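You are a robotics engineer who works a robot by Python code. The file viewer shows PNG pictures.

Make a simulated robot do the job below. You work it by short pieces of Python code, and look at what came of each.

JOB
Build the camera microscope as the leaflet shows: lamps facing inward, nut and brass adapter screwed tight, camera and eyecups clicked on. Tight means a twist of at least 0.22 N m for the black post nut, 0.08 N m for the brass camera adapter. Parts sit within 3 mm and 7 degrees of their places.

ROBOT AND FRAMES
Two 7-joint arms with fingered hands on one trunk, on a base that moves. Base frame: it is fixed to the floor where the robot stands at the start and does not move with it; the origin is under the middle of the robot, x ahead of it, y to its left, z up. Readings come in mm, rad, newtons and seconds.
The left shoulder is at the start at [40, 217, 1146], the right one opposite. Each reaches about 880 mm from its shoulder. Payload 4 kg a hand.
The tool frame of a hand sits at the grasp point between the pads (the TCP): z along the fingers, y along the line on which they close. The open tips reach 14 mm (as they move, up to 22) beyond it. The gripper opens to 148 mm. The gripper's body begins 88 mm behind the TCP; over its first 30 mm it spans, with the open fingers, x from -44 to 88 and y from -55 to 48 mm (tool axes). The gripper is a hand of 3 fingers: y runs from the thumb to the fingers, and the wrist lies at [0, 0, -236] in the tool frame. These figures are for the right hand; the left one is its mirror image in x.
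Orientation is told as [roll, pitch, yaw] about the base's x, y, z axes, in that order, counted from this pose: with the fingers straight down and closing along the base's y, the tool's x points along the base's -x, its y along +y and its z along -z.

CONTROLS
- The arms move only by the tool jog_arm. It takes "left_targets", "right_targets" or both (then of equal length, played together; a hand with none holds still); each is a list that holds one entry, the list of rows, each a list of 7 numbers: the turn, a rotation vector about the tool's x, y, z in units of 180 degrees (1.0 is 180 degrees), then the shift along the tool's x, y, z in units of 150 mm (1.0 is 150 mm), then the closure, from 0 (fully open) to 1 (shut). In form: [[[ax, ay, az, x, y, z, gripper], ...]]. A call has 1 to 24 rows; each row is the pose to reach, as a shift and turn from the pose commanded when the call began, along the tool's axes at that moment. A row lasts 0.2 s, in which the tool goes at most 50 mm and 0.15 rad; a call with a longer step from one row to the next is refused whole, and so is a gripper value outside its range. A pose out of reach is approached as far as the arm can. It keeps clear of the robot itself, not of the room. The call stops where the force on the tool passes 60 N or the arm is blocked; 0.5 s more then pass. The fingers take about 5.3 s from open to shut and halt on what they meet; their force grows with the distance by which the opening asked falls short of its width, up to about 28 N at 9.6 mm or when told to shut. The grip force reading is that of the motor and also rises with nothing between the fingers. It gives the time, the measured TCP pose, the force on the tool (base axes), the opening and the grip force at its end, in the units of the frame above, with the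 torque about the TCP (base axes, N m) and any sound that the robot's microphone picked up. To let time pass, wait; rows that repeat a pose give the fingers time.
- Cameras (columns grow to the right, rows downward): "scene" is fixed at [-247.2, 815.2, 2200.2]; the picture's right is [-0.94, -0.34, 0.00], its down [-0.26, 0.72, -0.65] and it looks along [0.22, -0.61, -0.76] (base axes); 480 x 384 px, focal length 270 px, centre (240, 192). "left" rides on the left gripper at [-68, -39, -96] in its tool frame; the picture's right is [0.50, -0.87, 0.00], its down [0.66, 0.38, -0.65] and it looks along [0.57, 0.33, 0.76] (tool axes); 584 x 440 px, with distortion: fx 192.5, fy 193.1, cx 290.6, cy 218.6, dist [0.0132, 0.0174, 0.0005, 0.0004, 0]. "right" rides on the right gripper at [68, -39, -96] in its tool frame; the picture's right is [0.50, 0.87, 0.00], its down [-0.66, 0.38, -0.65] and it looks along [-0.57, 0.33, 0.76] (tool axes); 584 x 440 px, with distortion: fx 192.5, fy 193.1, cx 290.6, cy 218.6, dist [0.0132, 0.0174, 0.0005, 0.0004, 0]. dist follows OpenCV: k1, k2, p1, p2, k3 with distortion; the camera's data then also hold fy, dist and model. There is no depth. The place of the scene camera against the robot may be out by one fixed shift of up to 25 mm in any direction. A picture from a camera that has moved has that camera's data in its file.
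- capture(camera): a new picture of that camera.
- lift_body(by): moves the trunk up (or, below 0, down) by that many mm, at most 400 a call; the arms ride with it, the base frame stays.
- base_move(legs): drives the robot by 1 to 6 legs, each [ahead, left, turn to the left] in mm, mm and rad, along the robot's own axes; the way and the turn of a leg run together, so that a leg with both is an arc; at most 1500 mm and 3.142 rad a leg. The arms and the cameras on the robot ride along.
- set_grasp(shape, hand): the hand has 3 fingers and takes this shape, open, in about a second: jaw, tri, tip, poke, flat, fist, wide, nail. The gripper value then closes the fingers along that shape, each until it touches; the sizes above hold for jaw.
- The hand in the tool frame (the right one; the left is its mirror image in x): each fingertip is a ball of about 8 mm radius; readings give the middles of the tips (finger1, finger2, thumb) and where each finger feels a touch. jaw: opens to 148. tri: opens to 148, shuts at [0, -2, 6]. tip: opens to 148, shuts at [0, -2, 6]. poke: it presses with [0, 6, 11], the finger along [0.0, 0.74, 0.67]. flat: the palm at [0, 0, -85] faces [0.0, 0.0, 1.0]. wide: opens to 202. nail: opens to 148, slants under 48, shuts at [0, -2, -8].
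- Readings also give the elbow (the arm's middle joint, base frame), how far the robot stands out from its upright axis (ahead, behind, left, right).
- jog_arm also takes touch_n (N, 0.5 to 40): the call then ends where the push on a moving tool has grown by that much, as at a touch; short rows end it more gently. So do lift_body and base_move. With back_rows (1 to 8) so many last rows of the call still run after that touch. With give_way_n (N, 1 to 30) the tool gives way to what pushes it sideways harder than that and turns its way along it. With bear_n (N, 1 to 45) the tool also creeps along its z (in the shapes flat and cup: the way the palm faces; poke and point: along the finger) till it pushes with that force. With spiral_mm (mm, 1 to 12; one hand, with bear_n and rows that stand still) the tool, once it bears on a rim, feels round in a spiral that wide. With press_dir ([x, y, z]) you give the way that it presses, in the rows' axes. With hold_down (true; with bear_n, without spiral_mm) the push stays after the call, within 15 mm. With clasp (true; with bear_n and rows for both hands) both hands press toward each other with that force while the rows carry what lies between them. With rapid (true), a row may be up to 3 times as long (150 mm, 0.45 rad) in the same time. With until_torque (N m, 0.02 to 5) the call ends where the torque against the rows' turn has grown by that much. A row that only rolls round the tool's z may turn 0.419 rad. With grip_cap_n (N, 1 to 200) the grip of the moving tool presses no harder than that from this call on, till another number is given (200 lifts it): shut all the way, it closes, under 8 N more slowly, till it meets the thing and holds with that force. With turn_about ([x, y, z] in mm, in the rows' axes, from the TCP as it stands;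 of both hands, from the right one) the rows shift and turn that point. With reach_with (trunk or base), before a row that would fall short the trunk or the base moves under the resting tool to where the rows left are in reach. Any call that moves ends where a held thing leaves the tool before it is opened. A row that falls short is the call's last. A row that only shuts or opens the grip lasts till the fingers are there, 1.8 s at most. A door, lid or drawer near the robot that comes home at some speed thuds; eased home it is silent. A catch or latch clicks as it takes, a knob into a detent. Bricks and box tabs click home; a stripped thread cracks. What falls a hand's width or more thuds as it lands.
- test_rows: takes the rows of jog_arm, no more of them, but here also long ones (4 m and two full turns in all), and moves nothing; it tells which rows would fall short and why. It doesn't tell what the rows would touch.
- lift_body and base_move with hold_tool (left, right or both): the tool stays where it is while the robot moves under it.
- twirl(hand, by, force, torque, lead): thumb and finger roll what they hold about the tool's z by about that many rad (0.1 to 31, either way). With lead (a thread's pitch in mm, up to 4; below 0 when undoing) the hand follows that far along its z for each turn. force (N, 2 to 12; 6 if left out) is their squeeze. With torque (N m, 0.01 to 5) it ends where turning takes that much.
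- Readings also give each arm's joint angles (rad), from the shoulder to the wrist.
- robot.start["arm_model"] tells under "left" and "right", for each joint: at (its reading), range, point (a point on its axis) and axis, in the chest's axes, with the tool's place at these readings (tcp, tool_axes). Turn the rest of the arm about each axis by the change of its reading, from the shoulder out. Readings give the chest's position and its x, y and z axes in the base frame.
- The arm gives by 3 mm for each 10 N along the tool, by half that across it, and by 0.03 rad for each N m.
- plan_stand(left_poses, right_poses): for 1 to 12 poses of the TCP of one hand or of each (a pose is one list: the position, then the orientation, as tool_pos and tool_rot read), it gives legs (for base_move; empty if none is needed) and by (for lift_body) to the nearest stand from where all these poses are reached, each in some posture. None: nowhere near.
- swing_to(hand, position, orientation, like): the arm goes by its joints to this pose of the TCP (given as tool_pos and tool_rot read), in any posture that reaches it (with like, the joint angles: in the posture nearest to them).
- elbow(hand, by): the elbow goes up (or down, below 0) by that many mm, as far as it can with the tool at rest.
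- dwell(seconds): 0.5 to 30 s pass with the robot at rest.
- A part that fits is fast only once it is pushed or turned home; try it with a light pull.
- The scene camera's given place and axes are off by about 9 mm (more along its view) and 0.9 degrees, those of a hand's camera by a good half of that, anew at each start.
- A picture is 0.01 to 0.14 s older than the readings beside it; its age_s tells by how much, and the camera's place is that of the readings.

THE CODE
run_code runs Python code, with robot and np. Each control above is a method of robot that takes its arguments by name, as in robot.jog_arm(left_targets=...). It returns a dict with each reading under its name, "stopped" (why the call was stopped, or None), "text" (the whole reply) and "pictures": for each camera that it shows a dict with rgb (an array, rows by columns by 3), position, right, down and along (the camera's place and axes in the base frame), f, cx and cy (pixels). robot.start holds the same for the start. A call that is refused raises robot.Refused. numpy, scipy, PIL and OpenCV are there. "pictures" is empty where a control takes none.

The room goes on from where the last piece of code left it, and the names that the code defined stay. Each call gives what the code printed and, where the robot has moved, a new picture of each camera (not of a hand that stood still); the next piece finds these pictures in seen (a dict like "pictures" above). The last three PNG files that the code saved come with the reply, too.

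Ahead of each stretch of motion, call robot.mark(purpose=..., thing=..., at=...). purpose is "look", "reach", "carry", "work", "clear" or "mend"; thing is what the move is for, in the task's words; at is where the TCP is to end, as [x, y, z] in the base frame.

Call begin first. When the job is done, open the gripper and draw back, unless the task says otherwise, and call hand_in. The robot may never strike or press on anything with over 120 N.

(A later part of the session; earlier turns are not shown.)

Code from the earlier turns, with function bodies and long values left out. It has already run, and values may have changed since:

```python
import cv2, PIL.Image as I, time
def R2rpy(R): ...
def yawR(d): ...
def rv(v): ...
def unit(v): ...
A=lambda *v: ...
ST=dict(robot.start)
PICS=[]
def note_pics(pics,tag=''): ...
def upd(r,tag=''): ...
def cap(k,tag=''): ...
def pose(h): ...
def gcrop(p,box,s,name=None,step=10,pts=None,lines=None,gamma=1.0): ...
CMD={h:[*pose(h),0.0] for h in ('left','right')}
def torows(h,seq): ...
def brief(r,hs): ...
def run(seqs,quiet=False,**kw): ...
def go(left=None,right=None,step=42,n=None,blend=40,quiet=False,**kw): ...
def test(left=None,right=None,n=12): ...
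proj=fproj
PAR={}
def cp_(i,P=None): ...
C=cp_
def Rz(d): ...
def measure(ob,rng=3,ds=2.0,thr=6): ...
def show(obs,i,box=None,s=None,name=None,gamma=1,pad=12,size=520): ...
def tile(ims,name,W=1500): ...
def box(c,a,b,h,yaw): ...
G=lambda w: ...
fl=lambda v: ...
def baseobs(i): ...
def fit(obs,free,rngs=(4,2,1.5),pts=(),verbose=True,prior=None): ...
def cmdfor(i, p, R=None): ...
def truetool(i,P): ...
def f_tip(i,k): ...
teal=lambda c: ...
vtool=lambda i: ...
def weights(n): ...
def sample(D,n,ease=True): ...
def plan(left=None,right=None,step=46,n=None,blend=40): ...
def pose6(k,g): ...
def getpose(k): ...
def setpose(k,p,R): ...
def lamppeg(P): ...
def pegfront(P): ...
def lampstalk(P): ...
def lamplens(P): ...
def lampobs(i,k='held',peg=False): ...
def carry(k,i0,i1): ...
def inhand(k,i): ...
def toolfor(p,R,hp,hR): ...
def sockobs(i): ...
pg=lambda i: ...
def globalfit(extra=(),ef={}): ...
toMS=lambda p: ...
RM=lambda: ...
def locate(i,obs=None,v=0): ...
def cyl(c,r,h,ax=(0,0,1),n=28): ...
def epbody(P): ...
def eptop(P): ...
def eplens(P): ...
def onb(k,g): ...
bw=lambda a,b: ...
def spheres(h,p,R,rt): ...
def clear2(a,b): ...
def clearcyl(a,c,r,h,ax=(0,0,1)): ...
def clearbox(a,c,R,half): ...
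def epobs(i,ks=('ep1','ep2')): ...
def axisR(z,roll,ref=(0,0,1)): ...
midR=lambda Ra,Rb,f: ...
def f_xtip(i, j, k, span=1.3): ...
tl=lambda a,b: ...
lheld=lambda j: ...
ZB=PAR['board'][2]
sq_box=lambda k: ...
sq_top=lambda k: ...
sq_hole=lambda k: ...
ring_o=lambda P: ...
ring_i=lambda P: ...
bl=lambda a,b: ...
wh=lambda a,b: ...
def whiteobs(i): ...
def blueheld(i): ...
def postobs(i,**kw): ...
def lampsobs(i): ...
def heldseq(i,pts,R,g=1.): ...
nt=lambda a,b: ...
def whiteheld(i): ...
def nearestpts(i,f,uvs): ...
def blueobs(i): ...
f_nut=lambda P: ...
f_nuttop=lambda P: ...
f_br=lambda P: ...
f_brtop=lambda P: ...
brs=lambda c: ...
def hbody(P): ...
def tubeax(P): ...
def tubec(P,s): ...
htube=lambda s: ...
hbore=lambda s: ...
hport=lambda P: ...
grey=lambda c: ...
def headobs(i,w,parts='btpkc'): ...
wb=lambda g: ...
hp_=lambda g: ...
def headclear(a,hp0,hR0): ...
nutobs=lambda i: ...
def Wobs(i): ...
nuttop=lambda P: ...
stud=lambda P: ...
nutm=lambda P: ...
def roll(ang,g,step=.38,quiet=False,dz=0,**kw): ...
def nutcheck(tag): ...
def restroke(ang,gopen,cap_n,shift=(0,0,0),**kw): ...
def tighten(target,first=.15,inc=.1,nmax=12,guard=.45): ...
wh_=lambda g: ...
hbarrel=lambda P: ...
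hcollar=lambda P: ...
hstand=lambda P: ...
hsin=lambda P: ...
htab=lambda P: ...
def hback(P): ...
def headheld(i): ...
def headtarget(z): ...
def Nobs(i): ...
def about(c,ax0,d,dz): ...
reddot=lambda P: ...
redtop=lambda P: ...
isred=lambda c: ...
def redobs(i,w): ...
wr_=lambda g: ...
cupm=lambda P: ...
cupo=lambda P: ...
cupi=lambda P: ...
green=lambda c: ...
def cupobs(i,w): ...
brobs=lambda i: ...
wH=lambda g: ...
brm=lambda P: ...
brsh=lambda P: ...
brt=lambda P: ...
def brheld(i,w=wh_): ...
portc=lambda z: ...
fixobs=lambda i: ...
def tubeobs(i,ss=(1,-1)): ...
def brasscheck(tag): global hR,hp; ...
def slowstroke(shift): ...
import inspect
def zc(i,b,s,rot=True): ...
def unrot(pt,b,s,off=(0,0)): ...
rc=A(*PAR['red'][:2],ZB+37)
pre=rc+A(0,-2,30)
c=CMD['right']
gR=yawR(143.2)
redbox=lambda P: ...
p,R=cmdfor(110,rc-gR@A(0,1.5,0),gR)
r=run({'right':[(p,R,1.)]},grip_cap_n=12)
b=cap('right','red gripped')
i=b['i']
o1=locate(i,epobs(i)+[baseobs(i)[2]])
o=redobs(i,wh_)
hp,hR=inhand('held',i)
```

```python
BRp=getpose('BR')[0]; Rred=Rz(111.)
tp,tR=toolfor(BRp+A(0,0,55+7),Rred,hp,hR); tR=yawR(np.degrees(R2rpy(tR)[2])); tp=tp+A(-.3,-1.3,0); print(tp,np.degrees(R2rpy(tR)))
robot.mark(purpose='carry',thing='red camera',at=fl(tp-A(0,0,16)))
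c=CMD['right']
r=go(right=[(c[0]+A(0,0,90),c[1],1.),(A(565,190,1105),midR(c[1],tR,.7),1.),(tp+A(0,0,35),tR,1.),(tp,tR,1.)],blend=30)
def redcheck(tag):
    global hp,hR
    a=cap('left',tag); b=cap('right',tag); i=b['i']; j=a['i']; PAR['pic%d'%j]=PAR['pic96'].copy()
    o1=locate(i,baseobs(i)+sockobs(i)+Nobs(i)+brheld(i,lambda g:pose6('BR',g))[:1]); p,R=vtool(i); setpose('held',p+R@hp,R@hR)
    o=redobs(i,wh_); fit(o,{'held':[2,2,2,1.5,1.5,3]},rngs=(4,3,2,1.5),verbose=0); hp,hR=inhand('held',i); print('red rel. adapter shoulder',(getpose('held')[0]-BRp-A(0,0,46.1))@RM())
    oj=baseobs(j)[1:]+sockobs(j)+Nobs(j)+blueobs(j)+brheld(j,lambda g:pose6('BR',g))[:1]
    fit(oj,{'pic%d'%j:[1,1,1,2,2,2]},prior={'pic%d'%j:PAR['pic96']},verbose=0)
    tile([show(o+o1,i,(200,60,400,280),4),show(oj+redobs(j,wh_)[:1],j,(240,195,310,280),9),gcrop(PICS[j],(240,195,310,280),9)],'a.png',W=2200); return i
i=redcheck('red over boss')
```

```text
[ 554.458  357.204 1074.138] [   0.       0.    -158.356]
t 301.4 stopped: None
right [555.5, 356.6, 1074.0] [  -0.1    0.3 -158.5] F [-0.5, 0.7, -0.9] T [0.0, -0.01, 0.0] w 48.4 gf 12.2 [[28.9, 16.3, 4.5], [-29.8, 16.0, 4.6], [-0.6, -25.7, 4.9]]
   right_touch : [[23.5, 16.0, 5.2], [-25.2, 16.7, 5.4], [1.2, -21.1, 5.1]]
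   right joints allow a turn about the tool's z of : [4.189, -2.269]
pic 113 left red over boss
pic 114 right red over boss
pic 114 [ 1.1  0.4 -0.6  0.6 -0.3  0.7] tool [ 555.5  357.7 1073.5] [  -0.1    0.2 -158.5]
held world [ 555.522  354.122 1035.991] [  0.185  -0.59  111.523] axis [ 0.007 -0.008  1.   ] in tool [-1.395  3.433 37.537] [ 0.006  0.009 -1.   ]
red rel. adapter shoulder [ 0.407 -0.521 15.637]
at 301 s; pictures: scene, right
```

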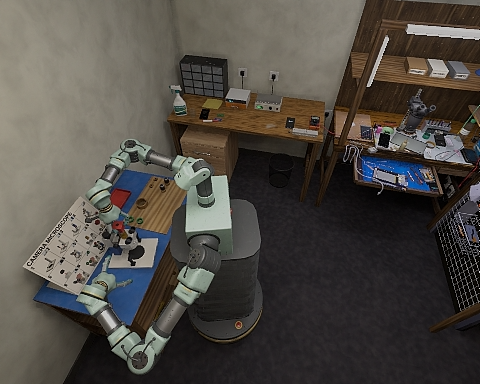

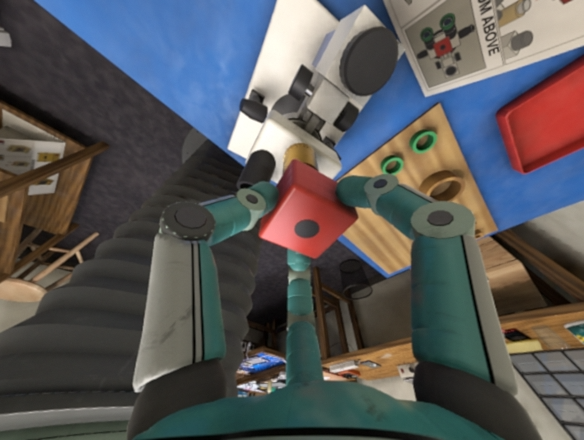

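View a.png

```text
The path a.png is not an absolute path, it should start with `/`. Maybe you meant /a.png?
```

```python
I.open('a.png').resize((1600,int(1600*I.open('a.png').size[1]/I.open('a.png').size[0]))).save('b.png')
I.fromarray(np.rot90(zc(114,(380,0,584,110),7,False),1).copy()).save('c.png')
```

```text
at 301 s; pictures: b.png, c.png
```

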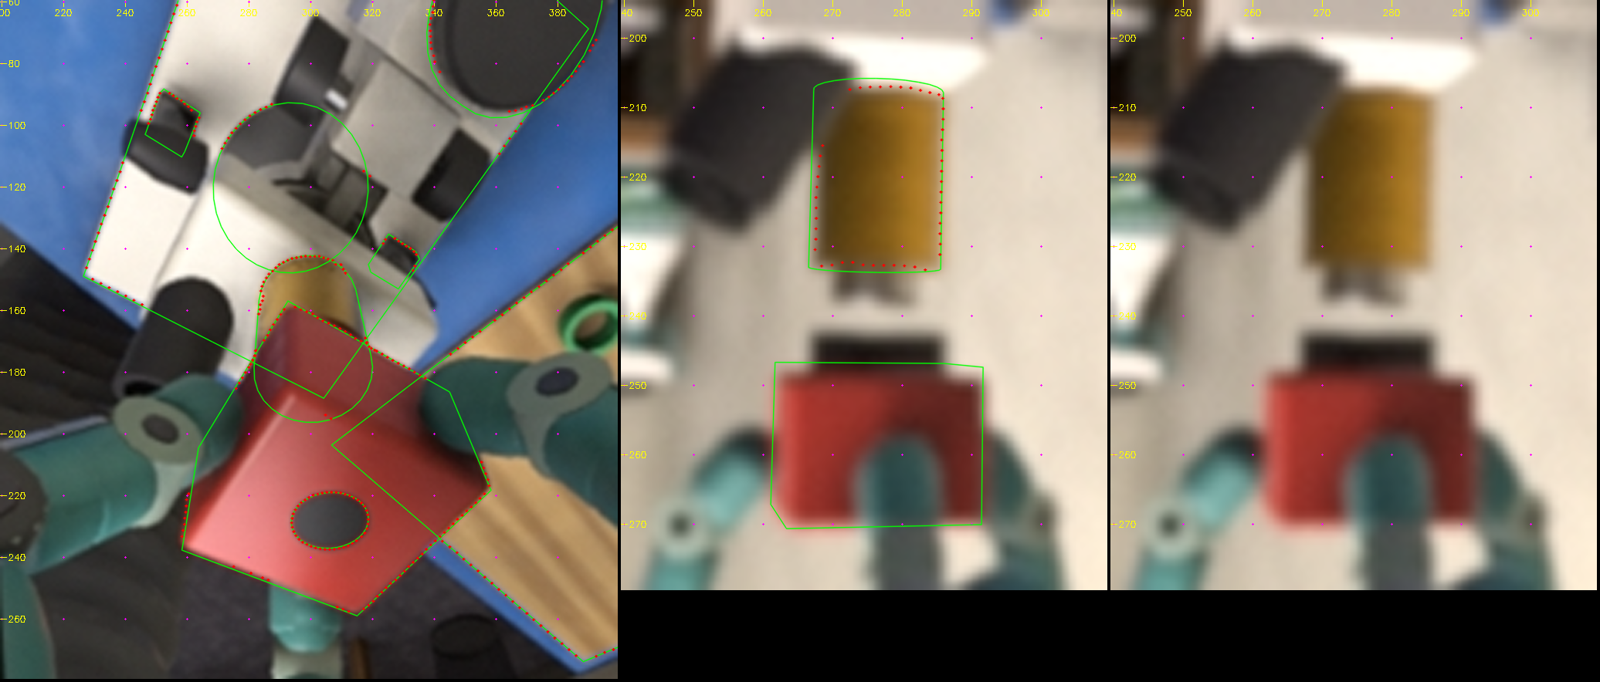

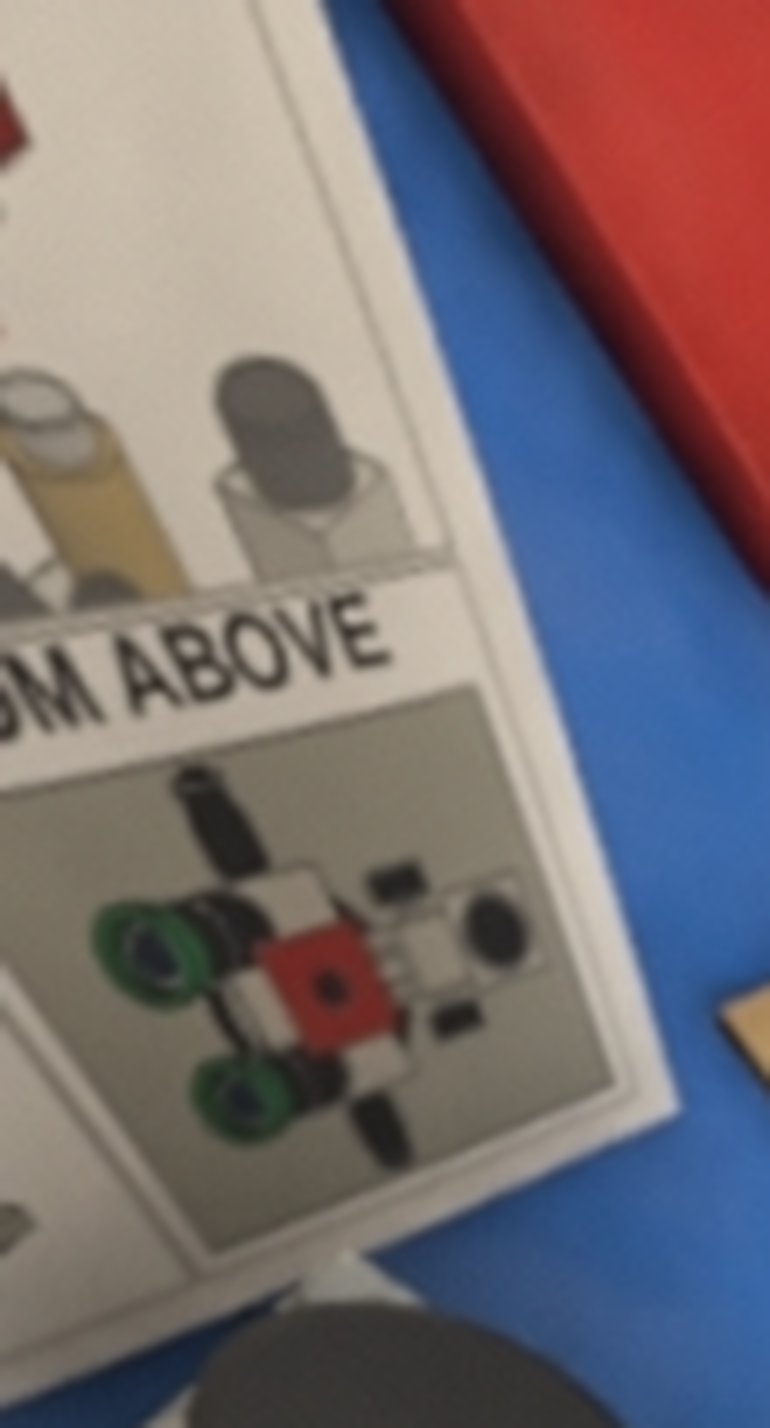

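```python
c=CMD['right']; d=RM()@A(-.5,.4,0); p0=c[0]+d
robot.mark(purpose='carry',thing='red camera',at=fl(p0-A(0,0,17)))
r=run({'right':[(p0-A(0,0,z),c[1],1.) for z in (3,5.5,7.5,9.5,11,12.5,14,15.5,17,18.5)]},touch_n=4)
i=redcheck('red on boss'); I.open('a.png').save('b.png')
```

```text
t 304.3 stopped: stopped in row 10 (right hand): the force on the tool changed by as much as was asked; the commanded pose now lies on the row's line, as far along as the tool got
right [554.0, 356.8, 1058.4] [   0.     0.2 -158.5] F [-1.9, -0.5, -0.5] T [-0.02, 0.0, 0.0] w 49.0 gf 12.2 [[29.3, 15.4, 4.7], [-29.8, 16.0, 4.6], [-0.6, -25.7, 4.9]]
   right_touch : [[23.3, 15.9, 5.6], [-24.8, 16.5, 5.3], [0.6, -21.0, 5.0]]
   right joints allow a turn about the tool's z of : [4.189, -2.269]
   heard : snap
   stopped in row 10 (right hand) : the force on the tool changed by as much as was asked; the commanded pose now lies on the row's line, as far along as the tool got
pic 115 left red on boss
pic 116 right red on boss
pic 116 [ 0.6  0.6  0.3 -0.   0.1 -0.9] tool [ 554.2  358.5 1057.7] [   0.     0.2 -158.5]
held world [ 554.131  354.743 1020.358] [  0.316  -0.609 111.132] axis [ 0.009 -0.008  1.   ] in tool [-1.526  3.452 37.34 ] [ 0.008  0.011 -1.   ]
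red rel. adapter shoulder [-0.649  0.578  0.004]
at 304 s; pictures: scene, right
```

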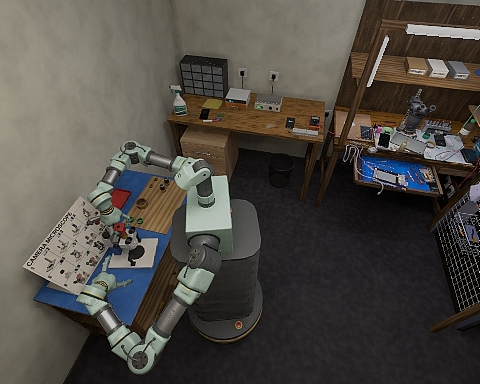

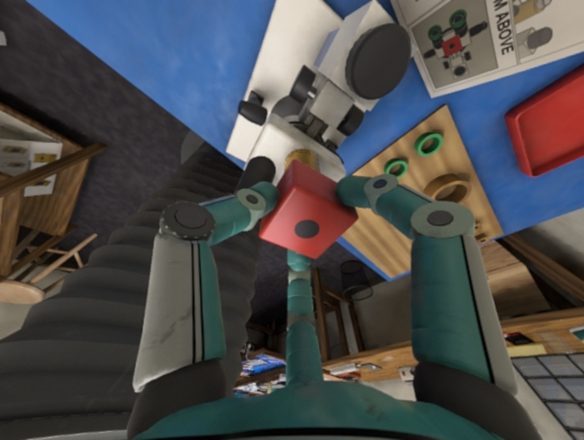

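```python
c=CMD['right']; print(c[0]); p0=c[0].copy(); robot.mark(purpose='work',thing='red camera',at=fl(p0))
r=run({'right':[(p0-A(0,0,z),c[1],1.) for z in (1.3,2.6,2.6,2.6)]})
r=run({'right':[(p0+A(0,0,z),c[1],1.) for z in (-.5,1.3,1.3,1.3)]})
a=cap('left','red pulled'); tile([gcrop(PICS[k],(240,165,310,280),8) for k in (115,a['i'])],'c.png')
```

```text
[ 554.   356.8 1058.4]
t 305.1 stopped: None
right [554.0, 356.9, 1058.0] [  -0.1    0.3 -158.5] F [-1.1, -0.1, 3.8] T [-0.02, 0.06, 0.07] w 48.4 gf 12.2 [[29.1, 15.9, 4.8], [-29.8, 16.0, 4.6], [-0.6, -25.7, 4.9]]
   left_mean force : [-0.14, -0.43, 0.25]
   right_mean force : [-0.91, -0.41, 3.53]
   right_touch : [[22.9, 16.5, 4.5], [-24.9, 17.1, 3.9], [-0.1, -20.3, 4.8]]
   right joints allow a turn about the tool's z of : [4.189, -2.269]
t 306.0 stopped: None
right [554.1, 356.9, 1058.6] [  -0.1    0.2 -158.4] F [-0.9, 0.0, -3.6] T [0.03, 0.01, 0.08] w 48.3 gf 11.8 [[29.1, 15.9, 4.8], [-29.8, 16.0, 4.6], [-0.6, -25.7, 4.9]]
   left_mean force : [0.47, -0.15, 0.1]
   right_mean force : [-1.14, 0.19, -1.92]
   right_touch : [[22.6, 15.8, 5.1], [-24.5, 16.2, 4.5], [0.8, -21.3, 5.4]]
   right joints allow a turn about the tool's z of : [4.189, -2.269]
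pic 117 left red pulled
at 306 s; pictures: scene, c.png
```

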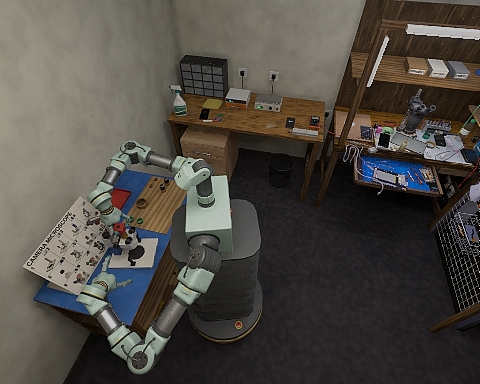

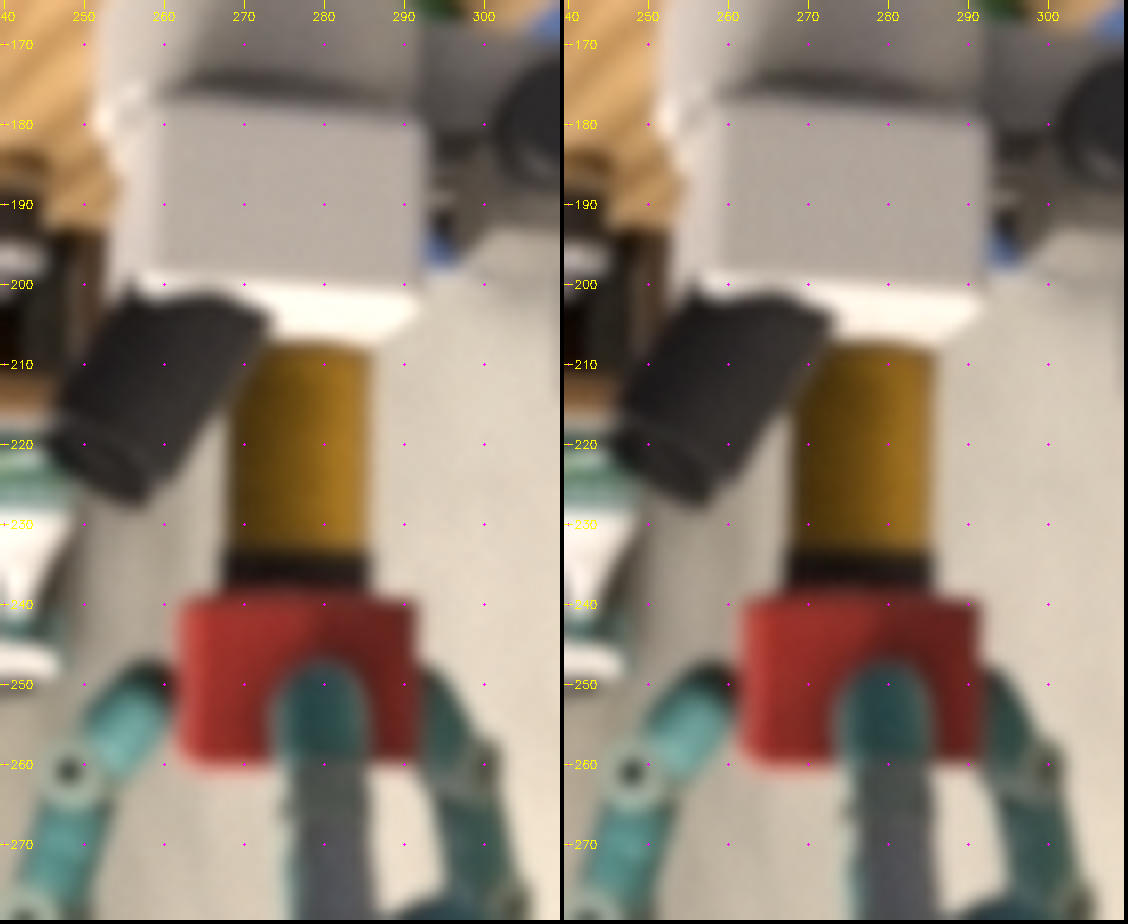

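```python
setpose('RED',*getpose('held'))
ims=[]
for i in (9,11,13,17,18,20,26,27,28,52,53,60,61,79,80,94,95,110,112):
  for k in ('ep1','ep2'):
    P_=A(*PAR[k][:2],ZB+35); c=proj(C(i),A([P_]))[0]; v=P_-A(C(i)['position']); d=np.linalg.norm(v)
    if 10<c[0]<574 and 10<c[1]<430 and v@A(C(i)['along'])>0 and d<220:
        hw=int(192*45/d)+8
        im=gcrop(PICS[i],(c[0]-hw,c[1]-hw,c[0]+hw,c[1]+hw),max(1,int(round(280/2/hw))),step=20,gamma=.7); cv2.putText(im,str(i)+k,(30,50),0,.7,(255,255,255),2); ims.append(im)
tile(ims,'a.png',1900)
```

```text
at 306 s; pictures: a.png
```

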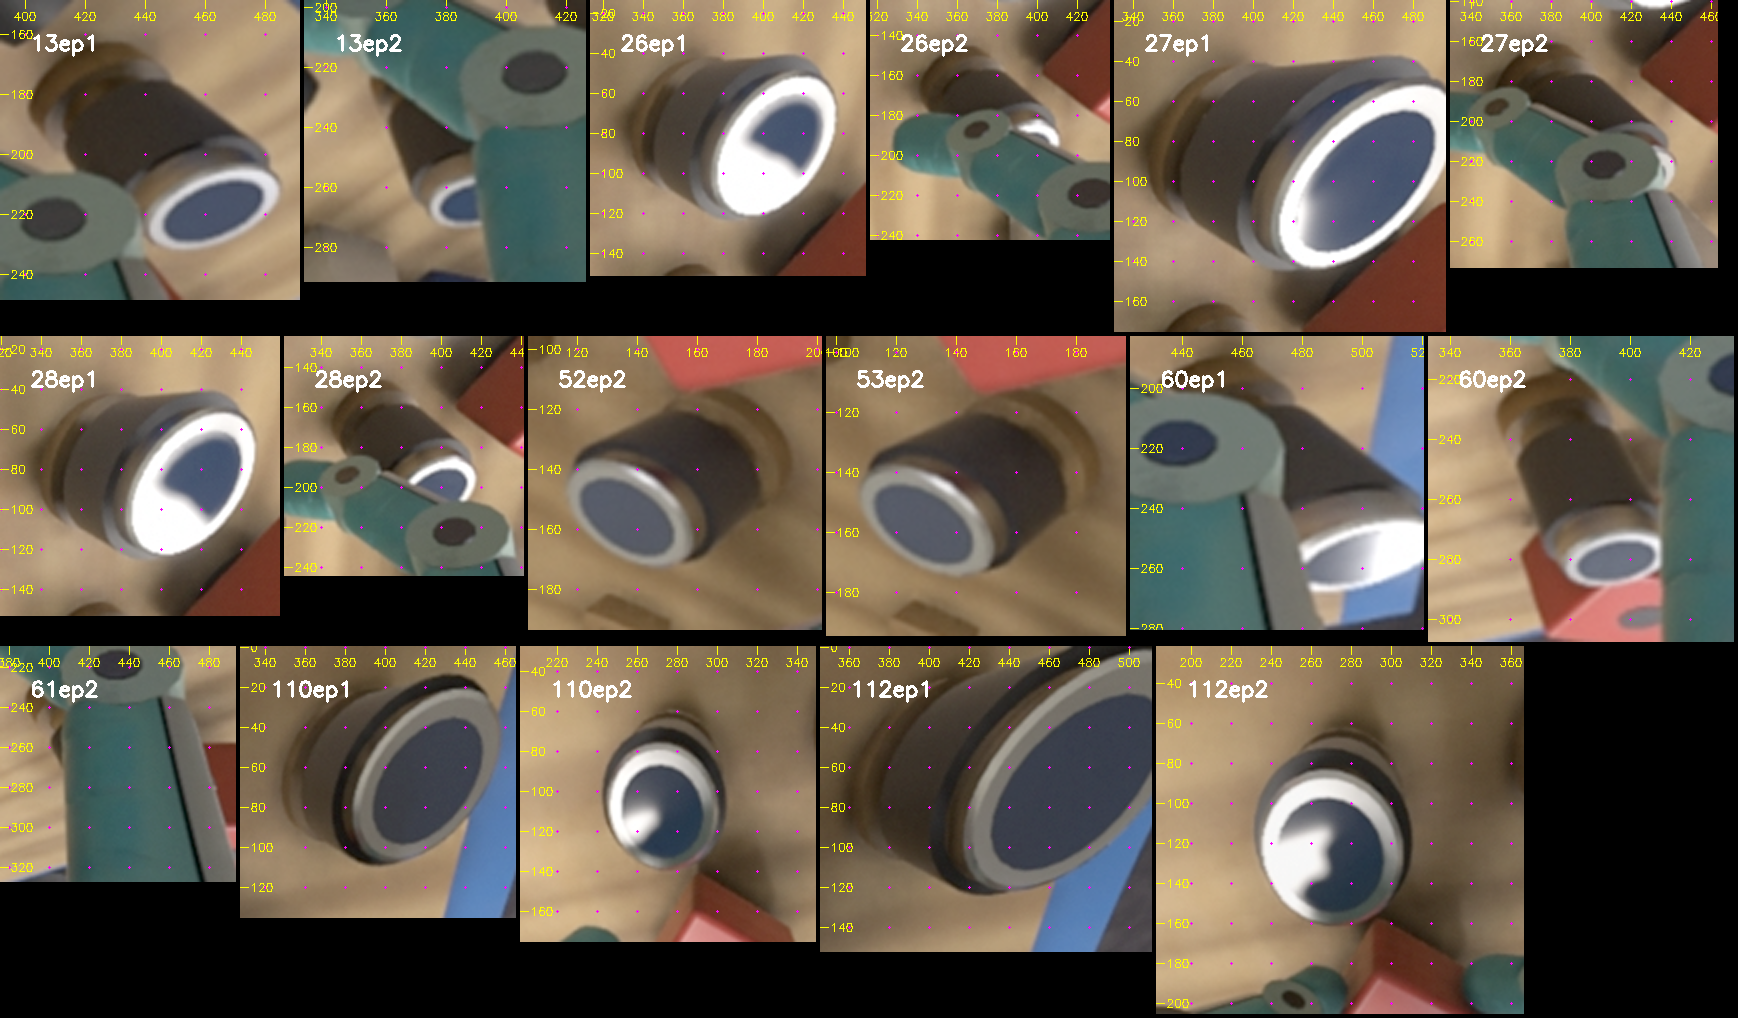

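```python
def epo(i,w,top=True):
    o=[dict(i=i,f=w(eplens),col=lambda a,b:b[2]>b[0]+8 and a.sum()>b.sum()+60 and not teal(b) and not teal(a),ds=1.5),
       dict(i=i,f=w(epbody),hull=1,col=lambda a,b:a.max()<62 and a[0]<a[2]+22 and b.sum()>a.sum()+90 and not teal(b) and not teal(a),ds=1.5,w=.7)]
    if top: o.append(dict(i=i,f=w(eptop),col=lambda a,b:a.min()>150 and a.sum()>b.sum()+150 and not teal(b),ds=1.5,w=.3))
    return o
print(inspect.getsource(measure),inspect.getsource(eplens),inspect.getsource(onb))
oe=sum([epo(i,lambda g,k=k:onb(k,g)) for i,k in ((13,'ep1'),(26,'ep1'),(27,'ep1'),(28,'ep1'),(28,'ep2'),(52,'ep2'),(53,'ep2'),(60,'ep1'),(60,'ep2'),(110,'ep1'),(110,'ep2'),(112,'ep1'),(112,'ep2'),(79,'ep2'),(79,'ep1'),(18,'ep1'),(18,'ep2'))],[])
ob_=[baseobs(i)[2] for i in (110,112,27,13,60)]+redobs(110,wr_)
fit(oe+ob_,{'ep1':1,'ep2':1,'eps':[1,3,3,1,1,1],**{'pic%d'%i:[.8,.8,.8,1.2,1.2,1.2] for i in (110,112,27,13,60,26,28)}},rngs=(3,2,1.5))
tile([show(oe,i,size=450) for i in (13,27,52,60,110,112)],'a.png',1900)
```

```text
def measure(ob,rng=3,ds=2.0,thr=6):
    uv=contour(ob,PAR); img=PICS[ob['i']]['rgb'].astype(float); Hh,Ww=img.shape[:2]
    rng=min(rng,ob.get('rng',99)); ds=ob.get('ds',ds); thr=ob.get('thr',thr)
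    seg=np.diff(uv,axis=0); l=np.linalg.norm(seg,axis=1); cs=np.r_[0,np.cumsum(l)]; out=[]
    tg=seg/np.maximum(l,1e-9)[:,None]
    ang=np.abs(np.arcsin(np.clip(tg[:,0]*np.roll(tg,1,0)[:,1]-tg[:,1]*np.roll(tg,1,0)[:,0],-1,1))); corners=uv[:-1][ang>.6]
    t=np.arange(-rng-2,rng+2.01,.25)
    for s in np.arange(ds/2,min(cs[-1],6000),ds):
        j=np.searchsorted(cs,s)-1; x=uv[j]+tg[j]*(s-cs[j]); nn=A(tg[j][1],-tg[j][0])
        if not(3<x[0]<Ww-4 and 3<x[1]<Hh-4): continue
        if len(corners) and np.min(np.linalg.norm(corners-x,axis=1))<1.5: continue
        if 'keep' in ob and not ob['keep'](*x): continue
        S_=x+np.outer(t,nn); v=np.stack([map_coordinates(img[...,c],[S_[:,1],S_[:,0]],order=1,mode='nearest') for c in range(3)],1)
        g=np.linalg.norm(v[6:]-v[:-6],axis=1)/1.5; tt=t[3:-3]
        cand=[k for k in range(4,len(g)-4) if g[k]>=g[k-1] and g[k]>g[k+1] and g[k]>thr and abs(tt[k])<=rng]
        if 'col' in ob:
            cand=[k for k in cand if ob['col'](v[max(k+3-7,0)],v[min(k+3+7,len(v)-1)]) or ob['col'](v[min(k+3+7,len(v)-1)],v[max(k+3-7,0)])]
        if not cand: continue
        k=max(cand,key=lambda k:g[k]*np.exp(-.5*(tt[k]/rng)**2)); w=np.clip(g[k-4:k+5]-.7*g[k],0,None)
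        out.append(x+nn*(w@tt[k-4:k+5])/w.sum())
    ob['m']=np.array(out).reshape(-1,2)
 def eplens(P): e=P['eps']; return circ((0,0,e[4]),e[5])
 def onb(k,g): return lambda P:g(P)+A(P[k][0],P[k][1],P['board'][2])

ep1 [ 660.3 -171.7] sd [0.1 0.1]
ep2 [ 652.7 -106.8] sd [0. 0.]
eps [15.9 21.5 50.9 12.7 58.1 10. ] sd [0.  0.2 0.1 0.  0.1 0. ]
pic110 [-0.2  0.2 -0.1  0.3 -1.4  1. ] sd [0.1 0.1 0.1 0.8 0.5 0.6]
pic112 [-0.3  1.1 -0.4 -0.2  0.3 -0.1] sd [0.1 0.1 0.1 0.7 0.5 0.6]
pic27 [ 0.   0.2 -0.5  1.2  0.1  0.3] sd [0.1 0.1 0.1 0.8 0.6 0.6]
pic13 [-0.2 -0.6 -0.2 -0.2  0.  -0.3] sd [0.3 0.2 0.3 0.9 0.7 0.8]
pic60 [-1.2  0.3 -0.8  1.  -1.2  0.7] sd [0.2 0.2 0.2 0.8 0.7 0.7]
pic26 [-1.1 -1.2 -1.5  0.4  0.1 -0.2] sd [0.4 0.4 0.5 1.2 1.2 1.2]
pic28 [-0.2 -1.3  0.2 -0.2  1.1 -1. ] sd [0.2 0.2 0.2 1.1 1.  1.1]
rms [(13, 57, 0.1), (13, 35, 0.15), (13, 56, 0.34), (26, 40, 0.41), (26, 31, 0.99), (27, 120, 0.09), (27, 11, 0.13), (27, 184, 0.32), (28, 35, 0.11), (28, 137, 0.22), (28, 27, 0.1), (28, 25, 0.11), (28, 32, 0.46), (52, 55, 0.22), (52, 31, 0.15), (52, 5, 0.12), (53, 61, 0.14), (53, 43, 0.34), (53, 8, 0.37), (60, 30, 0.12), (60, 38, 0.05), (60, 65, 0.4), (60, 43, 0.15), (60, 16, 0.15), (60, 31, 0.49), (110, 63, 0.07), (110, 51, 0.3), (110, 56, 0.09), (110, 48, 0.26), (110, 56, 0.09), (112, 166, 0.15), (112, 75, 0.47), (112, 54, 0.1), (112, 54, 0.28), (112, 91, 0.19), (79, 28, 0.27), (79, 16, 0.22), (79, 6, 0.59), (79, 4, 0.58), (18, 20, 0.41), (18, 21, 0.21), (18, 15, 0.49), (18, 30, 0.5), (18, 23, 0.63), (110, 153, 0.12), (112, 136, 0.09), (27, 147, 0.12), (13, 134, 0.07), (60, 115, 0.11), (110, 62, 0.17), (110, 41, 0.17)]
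at 306 s; pictures: a.png
```

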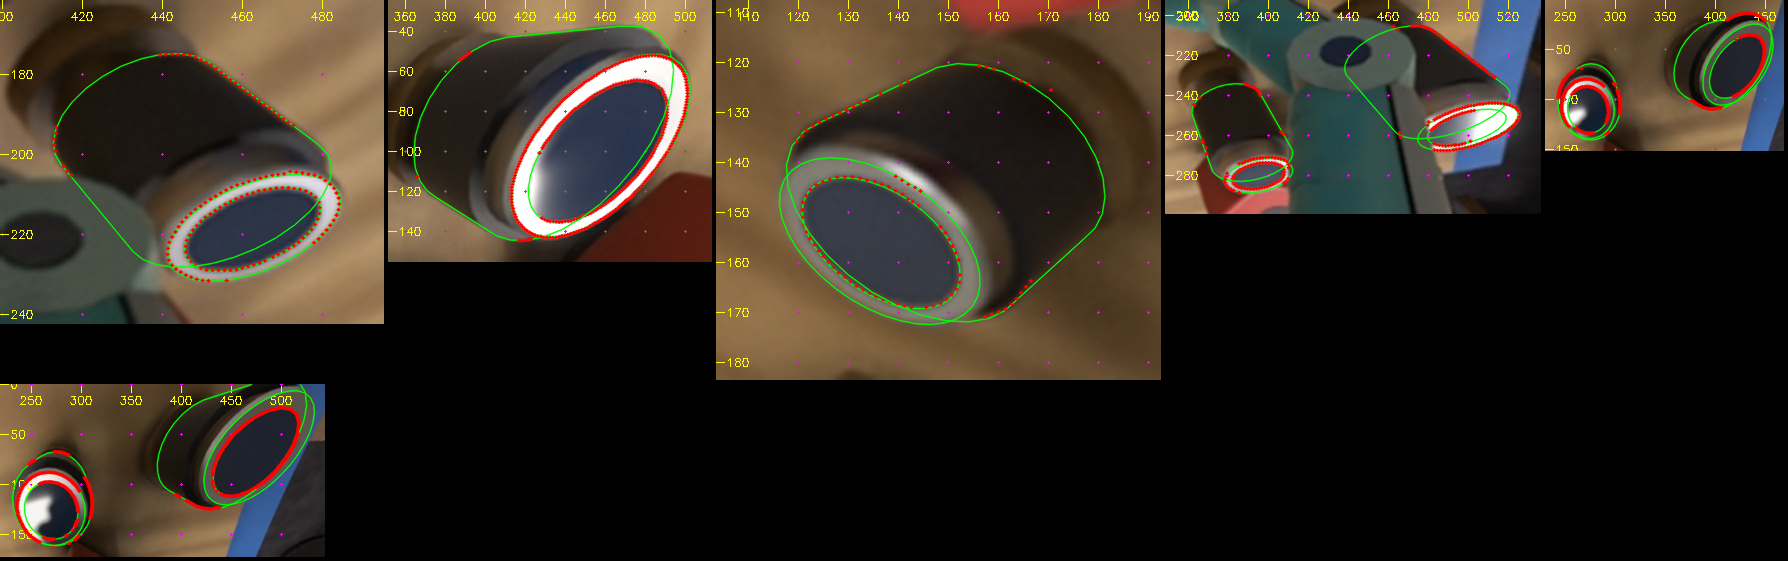

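```python
def tubeW(s):
    p,R=getpose('H'); return p+R@tubec(PAR,s),R@tubeax(PAR)
def tiltR(ax,yw):
    v=np.cross(A(0,0,1),ax); return rv(unit(v)*np.arccos(ax[2]))@yawR(yw)
def micclear(a,s,others=True,cup=False):
    rp,rR=getpose('RED'); out=[clearbox(a,rp+A(0,0,28),rR,(23.1,23.1,18)),clearcyl(a,getpose('BR')[0],17,56)]
    c_,ax=tubeW(-s); out.append(clearcyl(a,c_-ax*20,15.7,58,ax))
    if cup: out.append(clearcyl(a,c_+ax*28,19.5,20,ax))
    return out
for s in (1,-1):
    c_,ax=tubeW(s); print('tube',s,c_,ax)
    for yw in range(-30,331,10):
        R=tiltR(ax,yw); p=c_+ax*25
        res=[min(micclear(spheres('right',p,R,rt),s)) for rt in (22,27)]
        print(yw,res,clear2(spheres('right',p+ax*30,R,22),spheres('left',*CMD['left'][:2],82)))
```

```text
tube 1 [ 502.224  369.867 1005.979] [-0.476 -0.178  0.861]
-30 [(-2.4, 'f25'), (-5.5, 'f25')] (99.3, 'f18', 'f20')
-20 [(-3.4, 'f25'), (-6.7, 'f25')] (105.5, 'f17', 'f20')
-10 [(0.5, 'f26'), (-1.0, 'f26')] (112.1, 'f16', 'f20')
0 [(5.8, 'th6'), (4.0, 'th6')] (111.6, 'f26', 'f20')
10 [(3.0, 'th6'), (0.8, 'th5')] (105.0, 'f28', 'f20')
20 [(2.1, 'th6'), (-0.2, 'th5')] (98.9, 'f28', 'f20')
30 [(3.3, 'th6'), (1.3, 'th5')] (93.6, 'f29', 'f20')
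40 [(6.4, 'th6'), (4.7, 'th6')] (89.8, 'f210', 'f20')
50 [(11.1, 'th6'), (10.0, 'th0')] (87.8, 'f210', 'f20')
60 [(9.3, 'th0'), (6.6, 'th0')] (87.9, 'f210', 'f20')
70 [(6.9, 'th0'), (3.6, 'th0')] (90.0, 'f210', 'f20')
80 [(4.9, 'th7'), (1.3, 'th0')] (93.9, 'f29', 'f20')
90 [(2.6, 'th7'), (-0.5, 'th0')] (99.3, 'f28', 'f20')
100 [(1.5, 'th7'), (-1.1, 'th6')] (105.5, 'f27', 'f20')
110 [(4.1, 'th7'), (2.0, 'th6')] (112.1, 'f26', 'f20')
120 [(1.6, 'f16'), (-0.2, 'f16')] (113.2, 'th8', 'f20')
130 [(-2.2, 'f16'), (-4.6, 'f15')] (105.8, 'th10', 'f20')
140 [(-3.4, 'f16'), (-6.2, 'f15')] (98.6, 'th10', 'f20')
150 [(-1.8, 'f16'), (-4.0, 'f15')] (92.8, 'th10', 'f20')
160 [(2.4, 'f16'), (0.7, 'f16')] (88.6, 'th10', 'f20')
170 [(8.3, 'f16'), (7.3, 'f16')] (86.5, 'th10', 'f20')
180 [(7.6, 'f15'), (5.7, 'f15')] (86.6, 'th10', 'f20')
190 [(3.5, 'f15'), (1.1, 'f15')] (88.9, 'th10', 'f20')
200 [(0.1, 'f15'), (-2.7, 'f15')] (93.2, 'th10', 'f20')
210 [(-2.4, 'f15'), (-5.5, 'f15')] (99.1, 'th10', 'f20')
220 [(-3.4, 'f15'), (-6.7, 'f15')] (99.9, 'cam', 'f25')
230 [(0.5, 'f16'), (-1.0, 'f16')] (97.3, 'cam', 'f25')
240 [(1.6, 'f26'), (-0.2, 'f26')] (97.8, 'cam', 'f25')
250 [(-2.2, 'f26'), (-4.6, 'f25')] (101.4, 'cam', 'f25')
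260 [(-3.4, 'f26'), (-6.2, 'f25')] (98.9, 'f18', 'f20')
270 [(-1.8, 'f26'), (-4.0, 'f25')] (93.6, 'f19', 'f20')
280 [(2.4, 'f26'), (0.7, 'f26')] (89.8, 'f110', 'f20')
290 [(8.3, 'f26'), (7.3, 'f26')] (87.8, 'f110', 'f20')
300 [(7.6, 'f25'), (5.7, 'f25')] (87.9, 'f110', 'f20')
310 [(3.5, 'f25'), (1.1, 'f25')] (90.0, 'f110', 'f20')
320 [(0.1, 'f25'), (-2.7, 'f25')] (93.9, 'f19', 'f20')
330 [(-2.4, 'f25'), (-5.5, 'f25')] (99.3, 'f18', 'f20')
tube -1 [ 522.867  311.107 1005.219] [-0.476 -0.178  0.861]
-30 [(-1.8, 'f16'), (-4.0, 'f15')] (148.6, 'f110', 'f20')
-20 [(2.4, 'f16'), (0.7, 'f16')] (154.5, 'f110', 'f20')
-10 [(-0.2, 'f25'), (-2.3, 'f25')] (161.5, 'f110', 'f20')
0 [(-2.3, 'f25'), (-5.6, 'f25')] (169.1, 'f19', 'f20')
10 [(-0.9, 'f25'), (-4.1, 'f25')] (164.3, 'f210', 'f20')
20 [(1.4, 'f25'), (-1.5, 'f25')] (157.0, 'f210', 'f20')
30 [(4.5, 'f25'), (2.0, 'f25')] (150.7, 'f210', 'f20')
40 [(8.5, 'f25'), (6.4, 'f25')] (145.8, 'f210', 'f20')
50 [(7.2, 'f26'), (6.1, 'f26')] (142.5, 'f210', 'f20')
60 [(1.6, 'f26'), (-0.2, 'f26')] (141.2, 'f210', 'f20')
70 [(-2.2, 'f26'), (-4.6, 'f25')] (141.8, 'f210', 'f20')
80 [(-3.4, 'f26'), (-6.2, 'f25')] (144.3, 'f210', 'f20')
90 [(-1.8, 'f26'), (-4.0, 'f25')] (148.6, 'f210', 'f20')
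100 [(2.4, 'f26'), (0.7, 'f26')] (154.5, 'f210', 'f20')
110 [(4.0, 'th7'), (1.7, 'th6')] (161.5, 'f210', 'f20')
120 [(2.8, 'th7'), (0.2, 'th6')] (169.1, 'f29', 'f20')
130 [(3.9, 'th7'), (1.1, 'th0')] (163.9, 'th10', 'f20')
140 [(6.0, 'th7'), (2.7, 'th0')] (156.1, 'th10', 'f20')
150 [(8.3, 'th0'), (4.9, 'th0')] (149.4, 'th10', 'f20')
160 [(10.6, 'th0'), (7.7, 'th0')] (144.1, 'th10', 'f20')
170 [(10.3, 'th6'), (9.0, 'th6')] (140.7, 'th10', 'f20')
180 [(5.8, 'th6'), (4.0, 'th6')] (139.3, 'th10', 'f20')
190 [(3.0, 'th6'), (0.8, 'th5')] (139.9, 'th10', 'f20')
200 [(2.1, 'th6'), (-0.2, 'th5')] (142.6, 'th10', 'f20')
210 [(3.3, 'th6'), (1.3, 'th5')] (147.2, 'th10', 'f20')
220 [(5.3, 'f15'), (4.6, 'f15')] (142.9, 'cam', 'f20')
230 [(-0.2, 'f15'), (-2.3, 'f15')] (138.9, 'cam', 'f20')
240 [(-2.3, 'f15'), (-5.6, 'f15')] (137.8, 'cam', 'f20')
250 [(-0.9, 'f15'), (-4.1, 'f15')] (139.6, 'cam', 'f20')
260 [(1.4, 'f15'), (-1.5, 'f15')] (144.3, 'cam', 'f20')
270 [(4.5, 'f15'), (2.0, 'f15')] (150.7, 'f110', 'f20')
280 [(8.5, 'f15'), (6.4, 'f15')] (145.8, 'f110', 'f20')
290 [(7.2, 'f16'), (6.1, 'f16')] (142.5, 'f110', 'f20')
300 [(1.6, 'f16'), (-0.2, 'f16')] (141.2, 'f110', 'f20')
310 [(-2.2, 'f16'), (-4.6, 'f15')] (141.8, 'f110', 'f20')
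320 [(-3.4, 'f16'), (-6.2, 'f15')] (144.3, 'f110', 'f20')
330 [(-1.8, 'f16'), (-4.0, 'f15')] (148.6, 'f110', 'f20')
at 306 s; pictures: none, as the robot has not moved
```

```python
for s,yw in ((1,53),(-1,46)):
    c_,ax=tubeW(s); R=tiltR(ax,yw)
    print(robot.plan_stand(right_poses=[fl(c_+ax*d)+fl(R2rpy(R)) for d in (25,50,75)])['text'])
c_,ax=tubeW(-1); R=tiltR(ax,46)
test(right=[(A(650,-107,900),yawR(60),1.),(c_+ax*80,R,1.),(c_+ax*25,R,1.)],n=20)
c_,ax=tubeW(1); R=tiltR(ax,53)
test(right=[(A(650,-107,900),yawR(60),1.),(c_+ax*100,R,1.),(c_+ax*25,R,1.)],n=20)
```

```text
legs: []
by: 0.0
legs: []
by: -100.0
right hand would fall short: row 16, 17, 18, 19, 20 (row 16: joint 4 at its end (1 is at the shoulder); short by 28.0 mm and 0.035 rad; another posture of the arm reaches the last pose; with reach_with the robot looks for a place from which the rows are in reach)
right fingertips at the last pose, as now bent (base frame): [[486.0, 299.0, 1005.0], [520.0, 339.0, 1032.0], [531.0, 289.0, 1028.0]]
right hand would fall short: row 16, 17, 18 (row 16: joint 4 at its end (1 is at the shoulder); short by 84.0 mm and 0.105 rad; another posture of the arm reaches the last pose; with reach_with the robot looks for a place from which the rows are in reach)
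right fingertips at the last pose, as now bent (base frame): [[467.0, 354.0, 1006.0], [496.0, 399.0, 1031.0], [512.0, 350.0, 1030.0]]
at 306 s; pictures: scene
```

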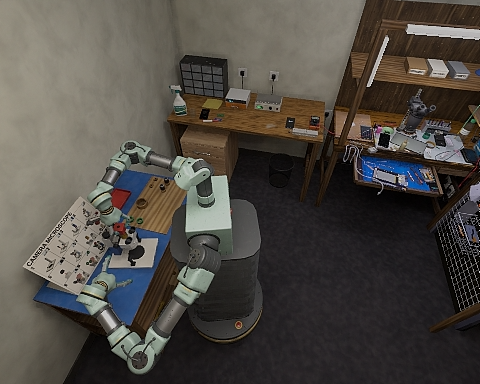

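```python
def trystand(dl):
    dl=A(dl); print('== shift',dl)
    for s,yw,src,d1 in ((-1,46,A(652,-107,835),25),(1,53,A(660,-172,835),25),(1,53,A(713.6,174.2,803),45),(-1,46,A(652.5,162,803),45)):
        c_,ax=tubeW(s); R=tiltR(ax,yw)
        sq=plan(right=[(src-dl,yawR(55),1.),(c_+ax*95-dl+A(0,-60,0),R,1.),(c_+ax*95-dl,R,1.),(c_+ax*d1-dl,R,1.)],n=24,blend=0)
        print(s,robot.test_rows(right_targets=[torows('right',sq['right'])])['text'].split('\n')[0][:230])
for dl in ((-20,-40,0),(-30,-60,0),(-40,-80,0)): trystand(dl)
cp=A(ST['chest position']); cR=A(ST['chest axes']).T
```

```text
== shift [-20. -40.   0.]
-1 right hand would fall short: row 19, 20, 21 (row 19: joint 4 at its end (1 is at the shoulder); short by 17.0 mm and 0.017 rad; another posture of the arm reaches the last pose; with reach_with the robot looks for a place from whi
1 right hand would fall short: row 19, 20 (row 19: joint 4 at its end (1 is at the shoulder); short by 37.0 mm and 0.035 rad; another posture of the arm reaches the last pose; with reach_with the robot looks for a place from which t
1 every row is in reach
-1 right hand would fall short: row 21 (row 21: joint 4 at its end (1 is at the shoulder); short by 35.0 mm and 0.07 rad; another posture of the arm reaches the last pose; with reach_with the robot looks for a place from which the ro
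== shift [-30. -60.   0.]
-1 every row is in reach
1 every row is in reach
1 every row is in reach
-1 every row is in reach
== shift [-40. -80.   0.]
-1 every row is in reach
1 every row is in reach
1 every row is in reach
-1 every row is in reach
at 306 s; pictures: scene
```

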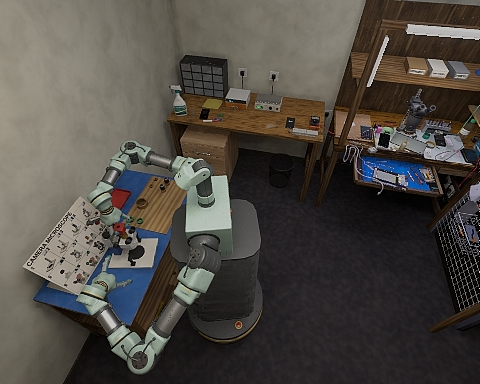

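```python
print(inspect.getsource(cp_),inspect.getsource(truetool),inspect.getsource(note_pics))
c=CMD['right']; robot.mark(purpose='clear',thing='red camera',at=fl(p0+A(0,0,45)))
r=run({'right':[(p0,c[1],1.),(p0,c[1],G(68))]},quiet=True); print(r['right_grip_width'],r.get('right_touch'))
eg=A(*PAR['ep2'][:2],ZB+46.5); dl=A(-35,-75,0); gR=yawR(58)
robot.mark(purpose='reach',thing='first eyepiece',at=fl(eg))
c=CMD['right']; pre=eg+A(-1,-1.5,48)-dl
r=go(right=[(c[0]+A(0,0,50),c[1],G(68)),(A(610,190,1095),midR(c[1],gR,.45),G(58)),(pre+A(0,0,50),gR,G(46)),(pre,gR,G(46))])
hd=ST['robot x, y, heading'][2]; leg=Rz(np.degrees(hd)).T@dl; print(leg)
r=upd(robot.base_move(legs=[[float(leg[0]),float(leg[1]),0.]],hold_tool='left')); brief(r,['left','right']); print(r['robot x, y, heading'])
for h in CMD: CMD[h]=[*pose(h),CMD[h][2]]
b=cap('right','above ep2'); a=cap('left','red done')
```

```text
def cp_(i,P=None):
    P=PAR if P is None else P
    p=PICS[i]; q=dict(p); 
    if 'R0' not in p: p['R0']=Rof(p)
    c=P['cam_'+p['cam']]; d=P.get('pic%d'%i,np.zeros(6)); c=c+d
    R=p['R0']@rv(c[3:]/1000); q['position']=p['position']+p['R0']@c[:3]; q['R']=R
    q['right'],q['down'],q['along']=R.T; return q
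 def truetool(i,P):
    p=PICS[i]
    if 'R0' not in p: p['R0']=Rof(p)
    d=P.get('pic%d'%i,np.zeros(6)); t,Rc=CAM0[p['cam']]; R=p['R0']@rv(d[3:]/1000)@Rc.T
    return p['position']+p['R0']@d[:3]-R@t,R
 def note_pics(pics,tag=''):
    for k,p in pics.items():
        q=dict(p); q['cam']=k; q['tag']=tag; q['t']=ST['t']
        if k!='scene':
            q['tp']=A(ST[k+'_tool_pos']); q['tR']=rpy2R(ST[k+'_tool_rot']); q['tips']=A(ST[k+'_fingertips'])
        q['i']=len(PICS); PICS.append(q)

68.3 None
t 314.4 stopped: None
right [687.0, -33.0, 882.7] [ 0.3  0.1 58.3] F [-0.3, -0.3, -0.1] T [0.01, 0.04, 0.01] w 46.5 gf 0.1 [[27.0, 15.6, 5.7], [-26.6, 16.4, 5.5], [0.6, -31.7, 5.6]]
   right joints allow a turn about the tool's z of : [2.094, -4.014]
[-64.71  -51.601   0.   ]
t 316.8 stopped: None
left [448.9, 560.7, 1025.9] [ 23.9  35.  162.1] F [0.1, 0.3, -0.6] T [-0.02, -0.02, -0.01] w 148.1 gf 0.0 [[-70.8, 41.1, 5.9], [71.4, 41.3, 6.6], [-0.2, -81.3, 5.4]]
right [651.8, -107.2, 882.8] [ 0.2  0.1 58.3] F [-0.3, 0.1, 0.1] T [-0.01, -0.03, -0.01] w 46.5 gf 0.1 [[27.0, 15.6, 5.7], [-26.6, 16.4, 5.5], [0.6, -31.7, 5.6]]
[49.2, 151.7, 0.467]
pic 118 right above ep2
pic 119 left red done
at 317 s; pictures: scene, right
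```

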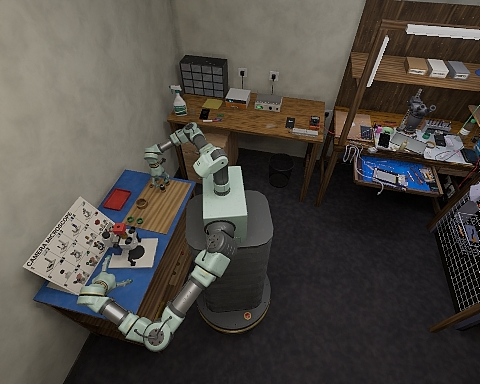

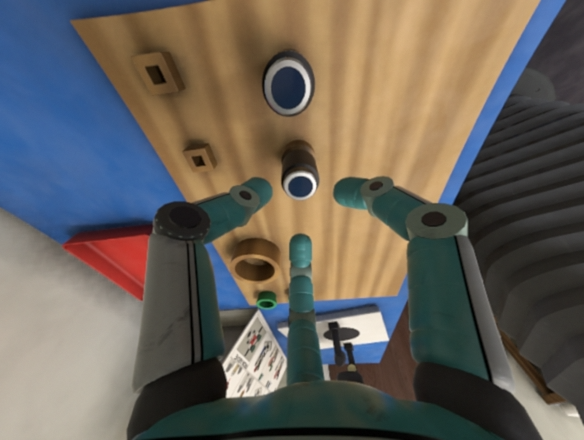

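```python
def locate(i,obs=None,v=0,rngs=(5,3,1.5)):
    o1=obs or baseobs(i)[:2]+sockobs(i); fit(o1,{'pic%d'%i:[1.5,1.5,1.5,2,2,2]},verbose=v,rngs=rngs); print('pic',i,PAR['pic%d'%i].round(1),'tool',vtool(i)[0].round(1),np.degrees(R2rpy(vtool(i)[1])).round(1)); return o1
i=118; we=lambda k:(lambda g:onb(k,g))
o=epo(i,we('ep1'))+epo(i,we('ep2'))+[baseobs(i)[2]]; locate(i,o,1)
print('ep in tool',vtool(i)[1].T@(eg-vtool(i)[0]))
tile([show(o,i,(230,30,370,230),4),gcrop(PICS[119],(220,150,340,280),6)],'c.png',1800)
```

```text
pic118 [-0.2 -0.4 -1.1  0.  -0.7 -0. ] sd [0.1 0.1 0.1 0.8 0.6 0.7]
rms [(118, 81, 0.13), (118, 55, 0.17), (118, 40, 0.17), (118, 49, 0.2), (118, 17, 0.44), (118, 31, 0.35), (118, 247, 0.11)]
pic 118 [-0.2 -0.4 -1.1  0.  -0.7 -0. ] tool [ 653.  -105.5  882.2] [ 0.2  0.1 58.4]
ep in tool [ 1.255 -0.642 46.96 ]
at 317 s; pictures: c.png
```

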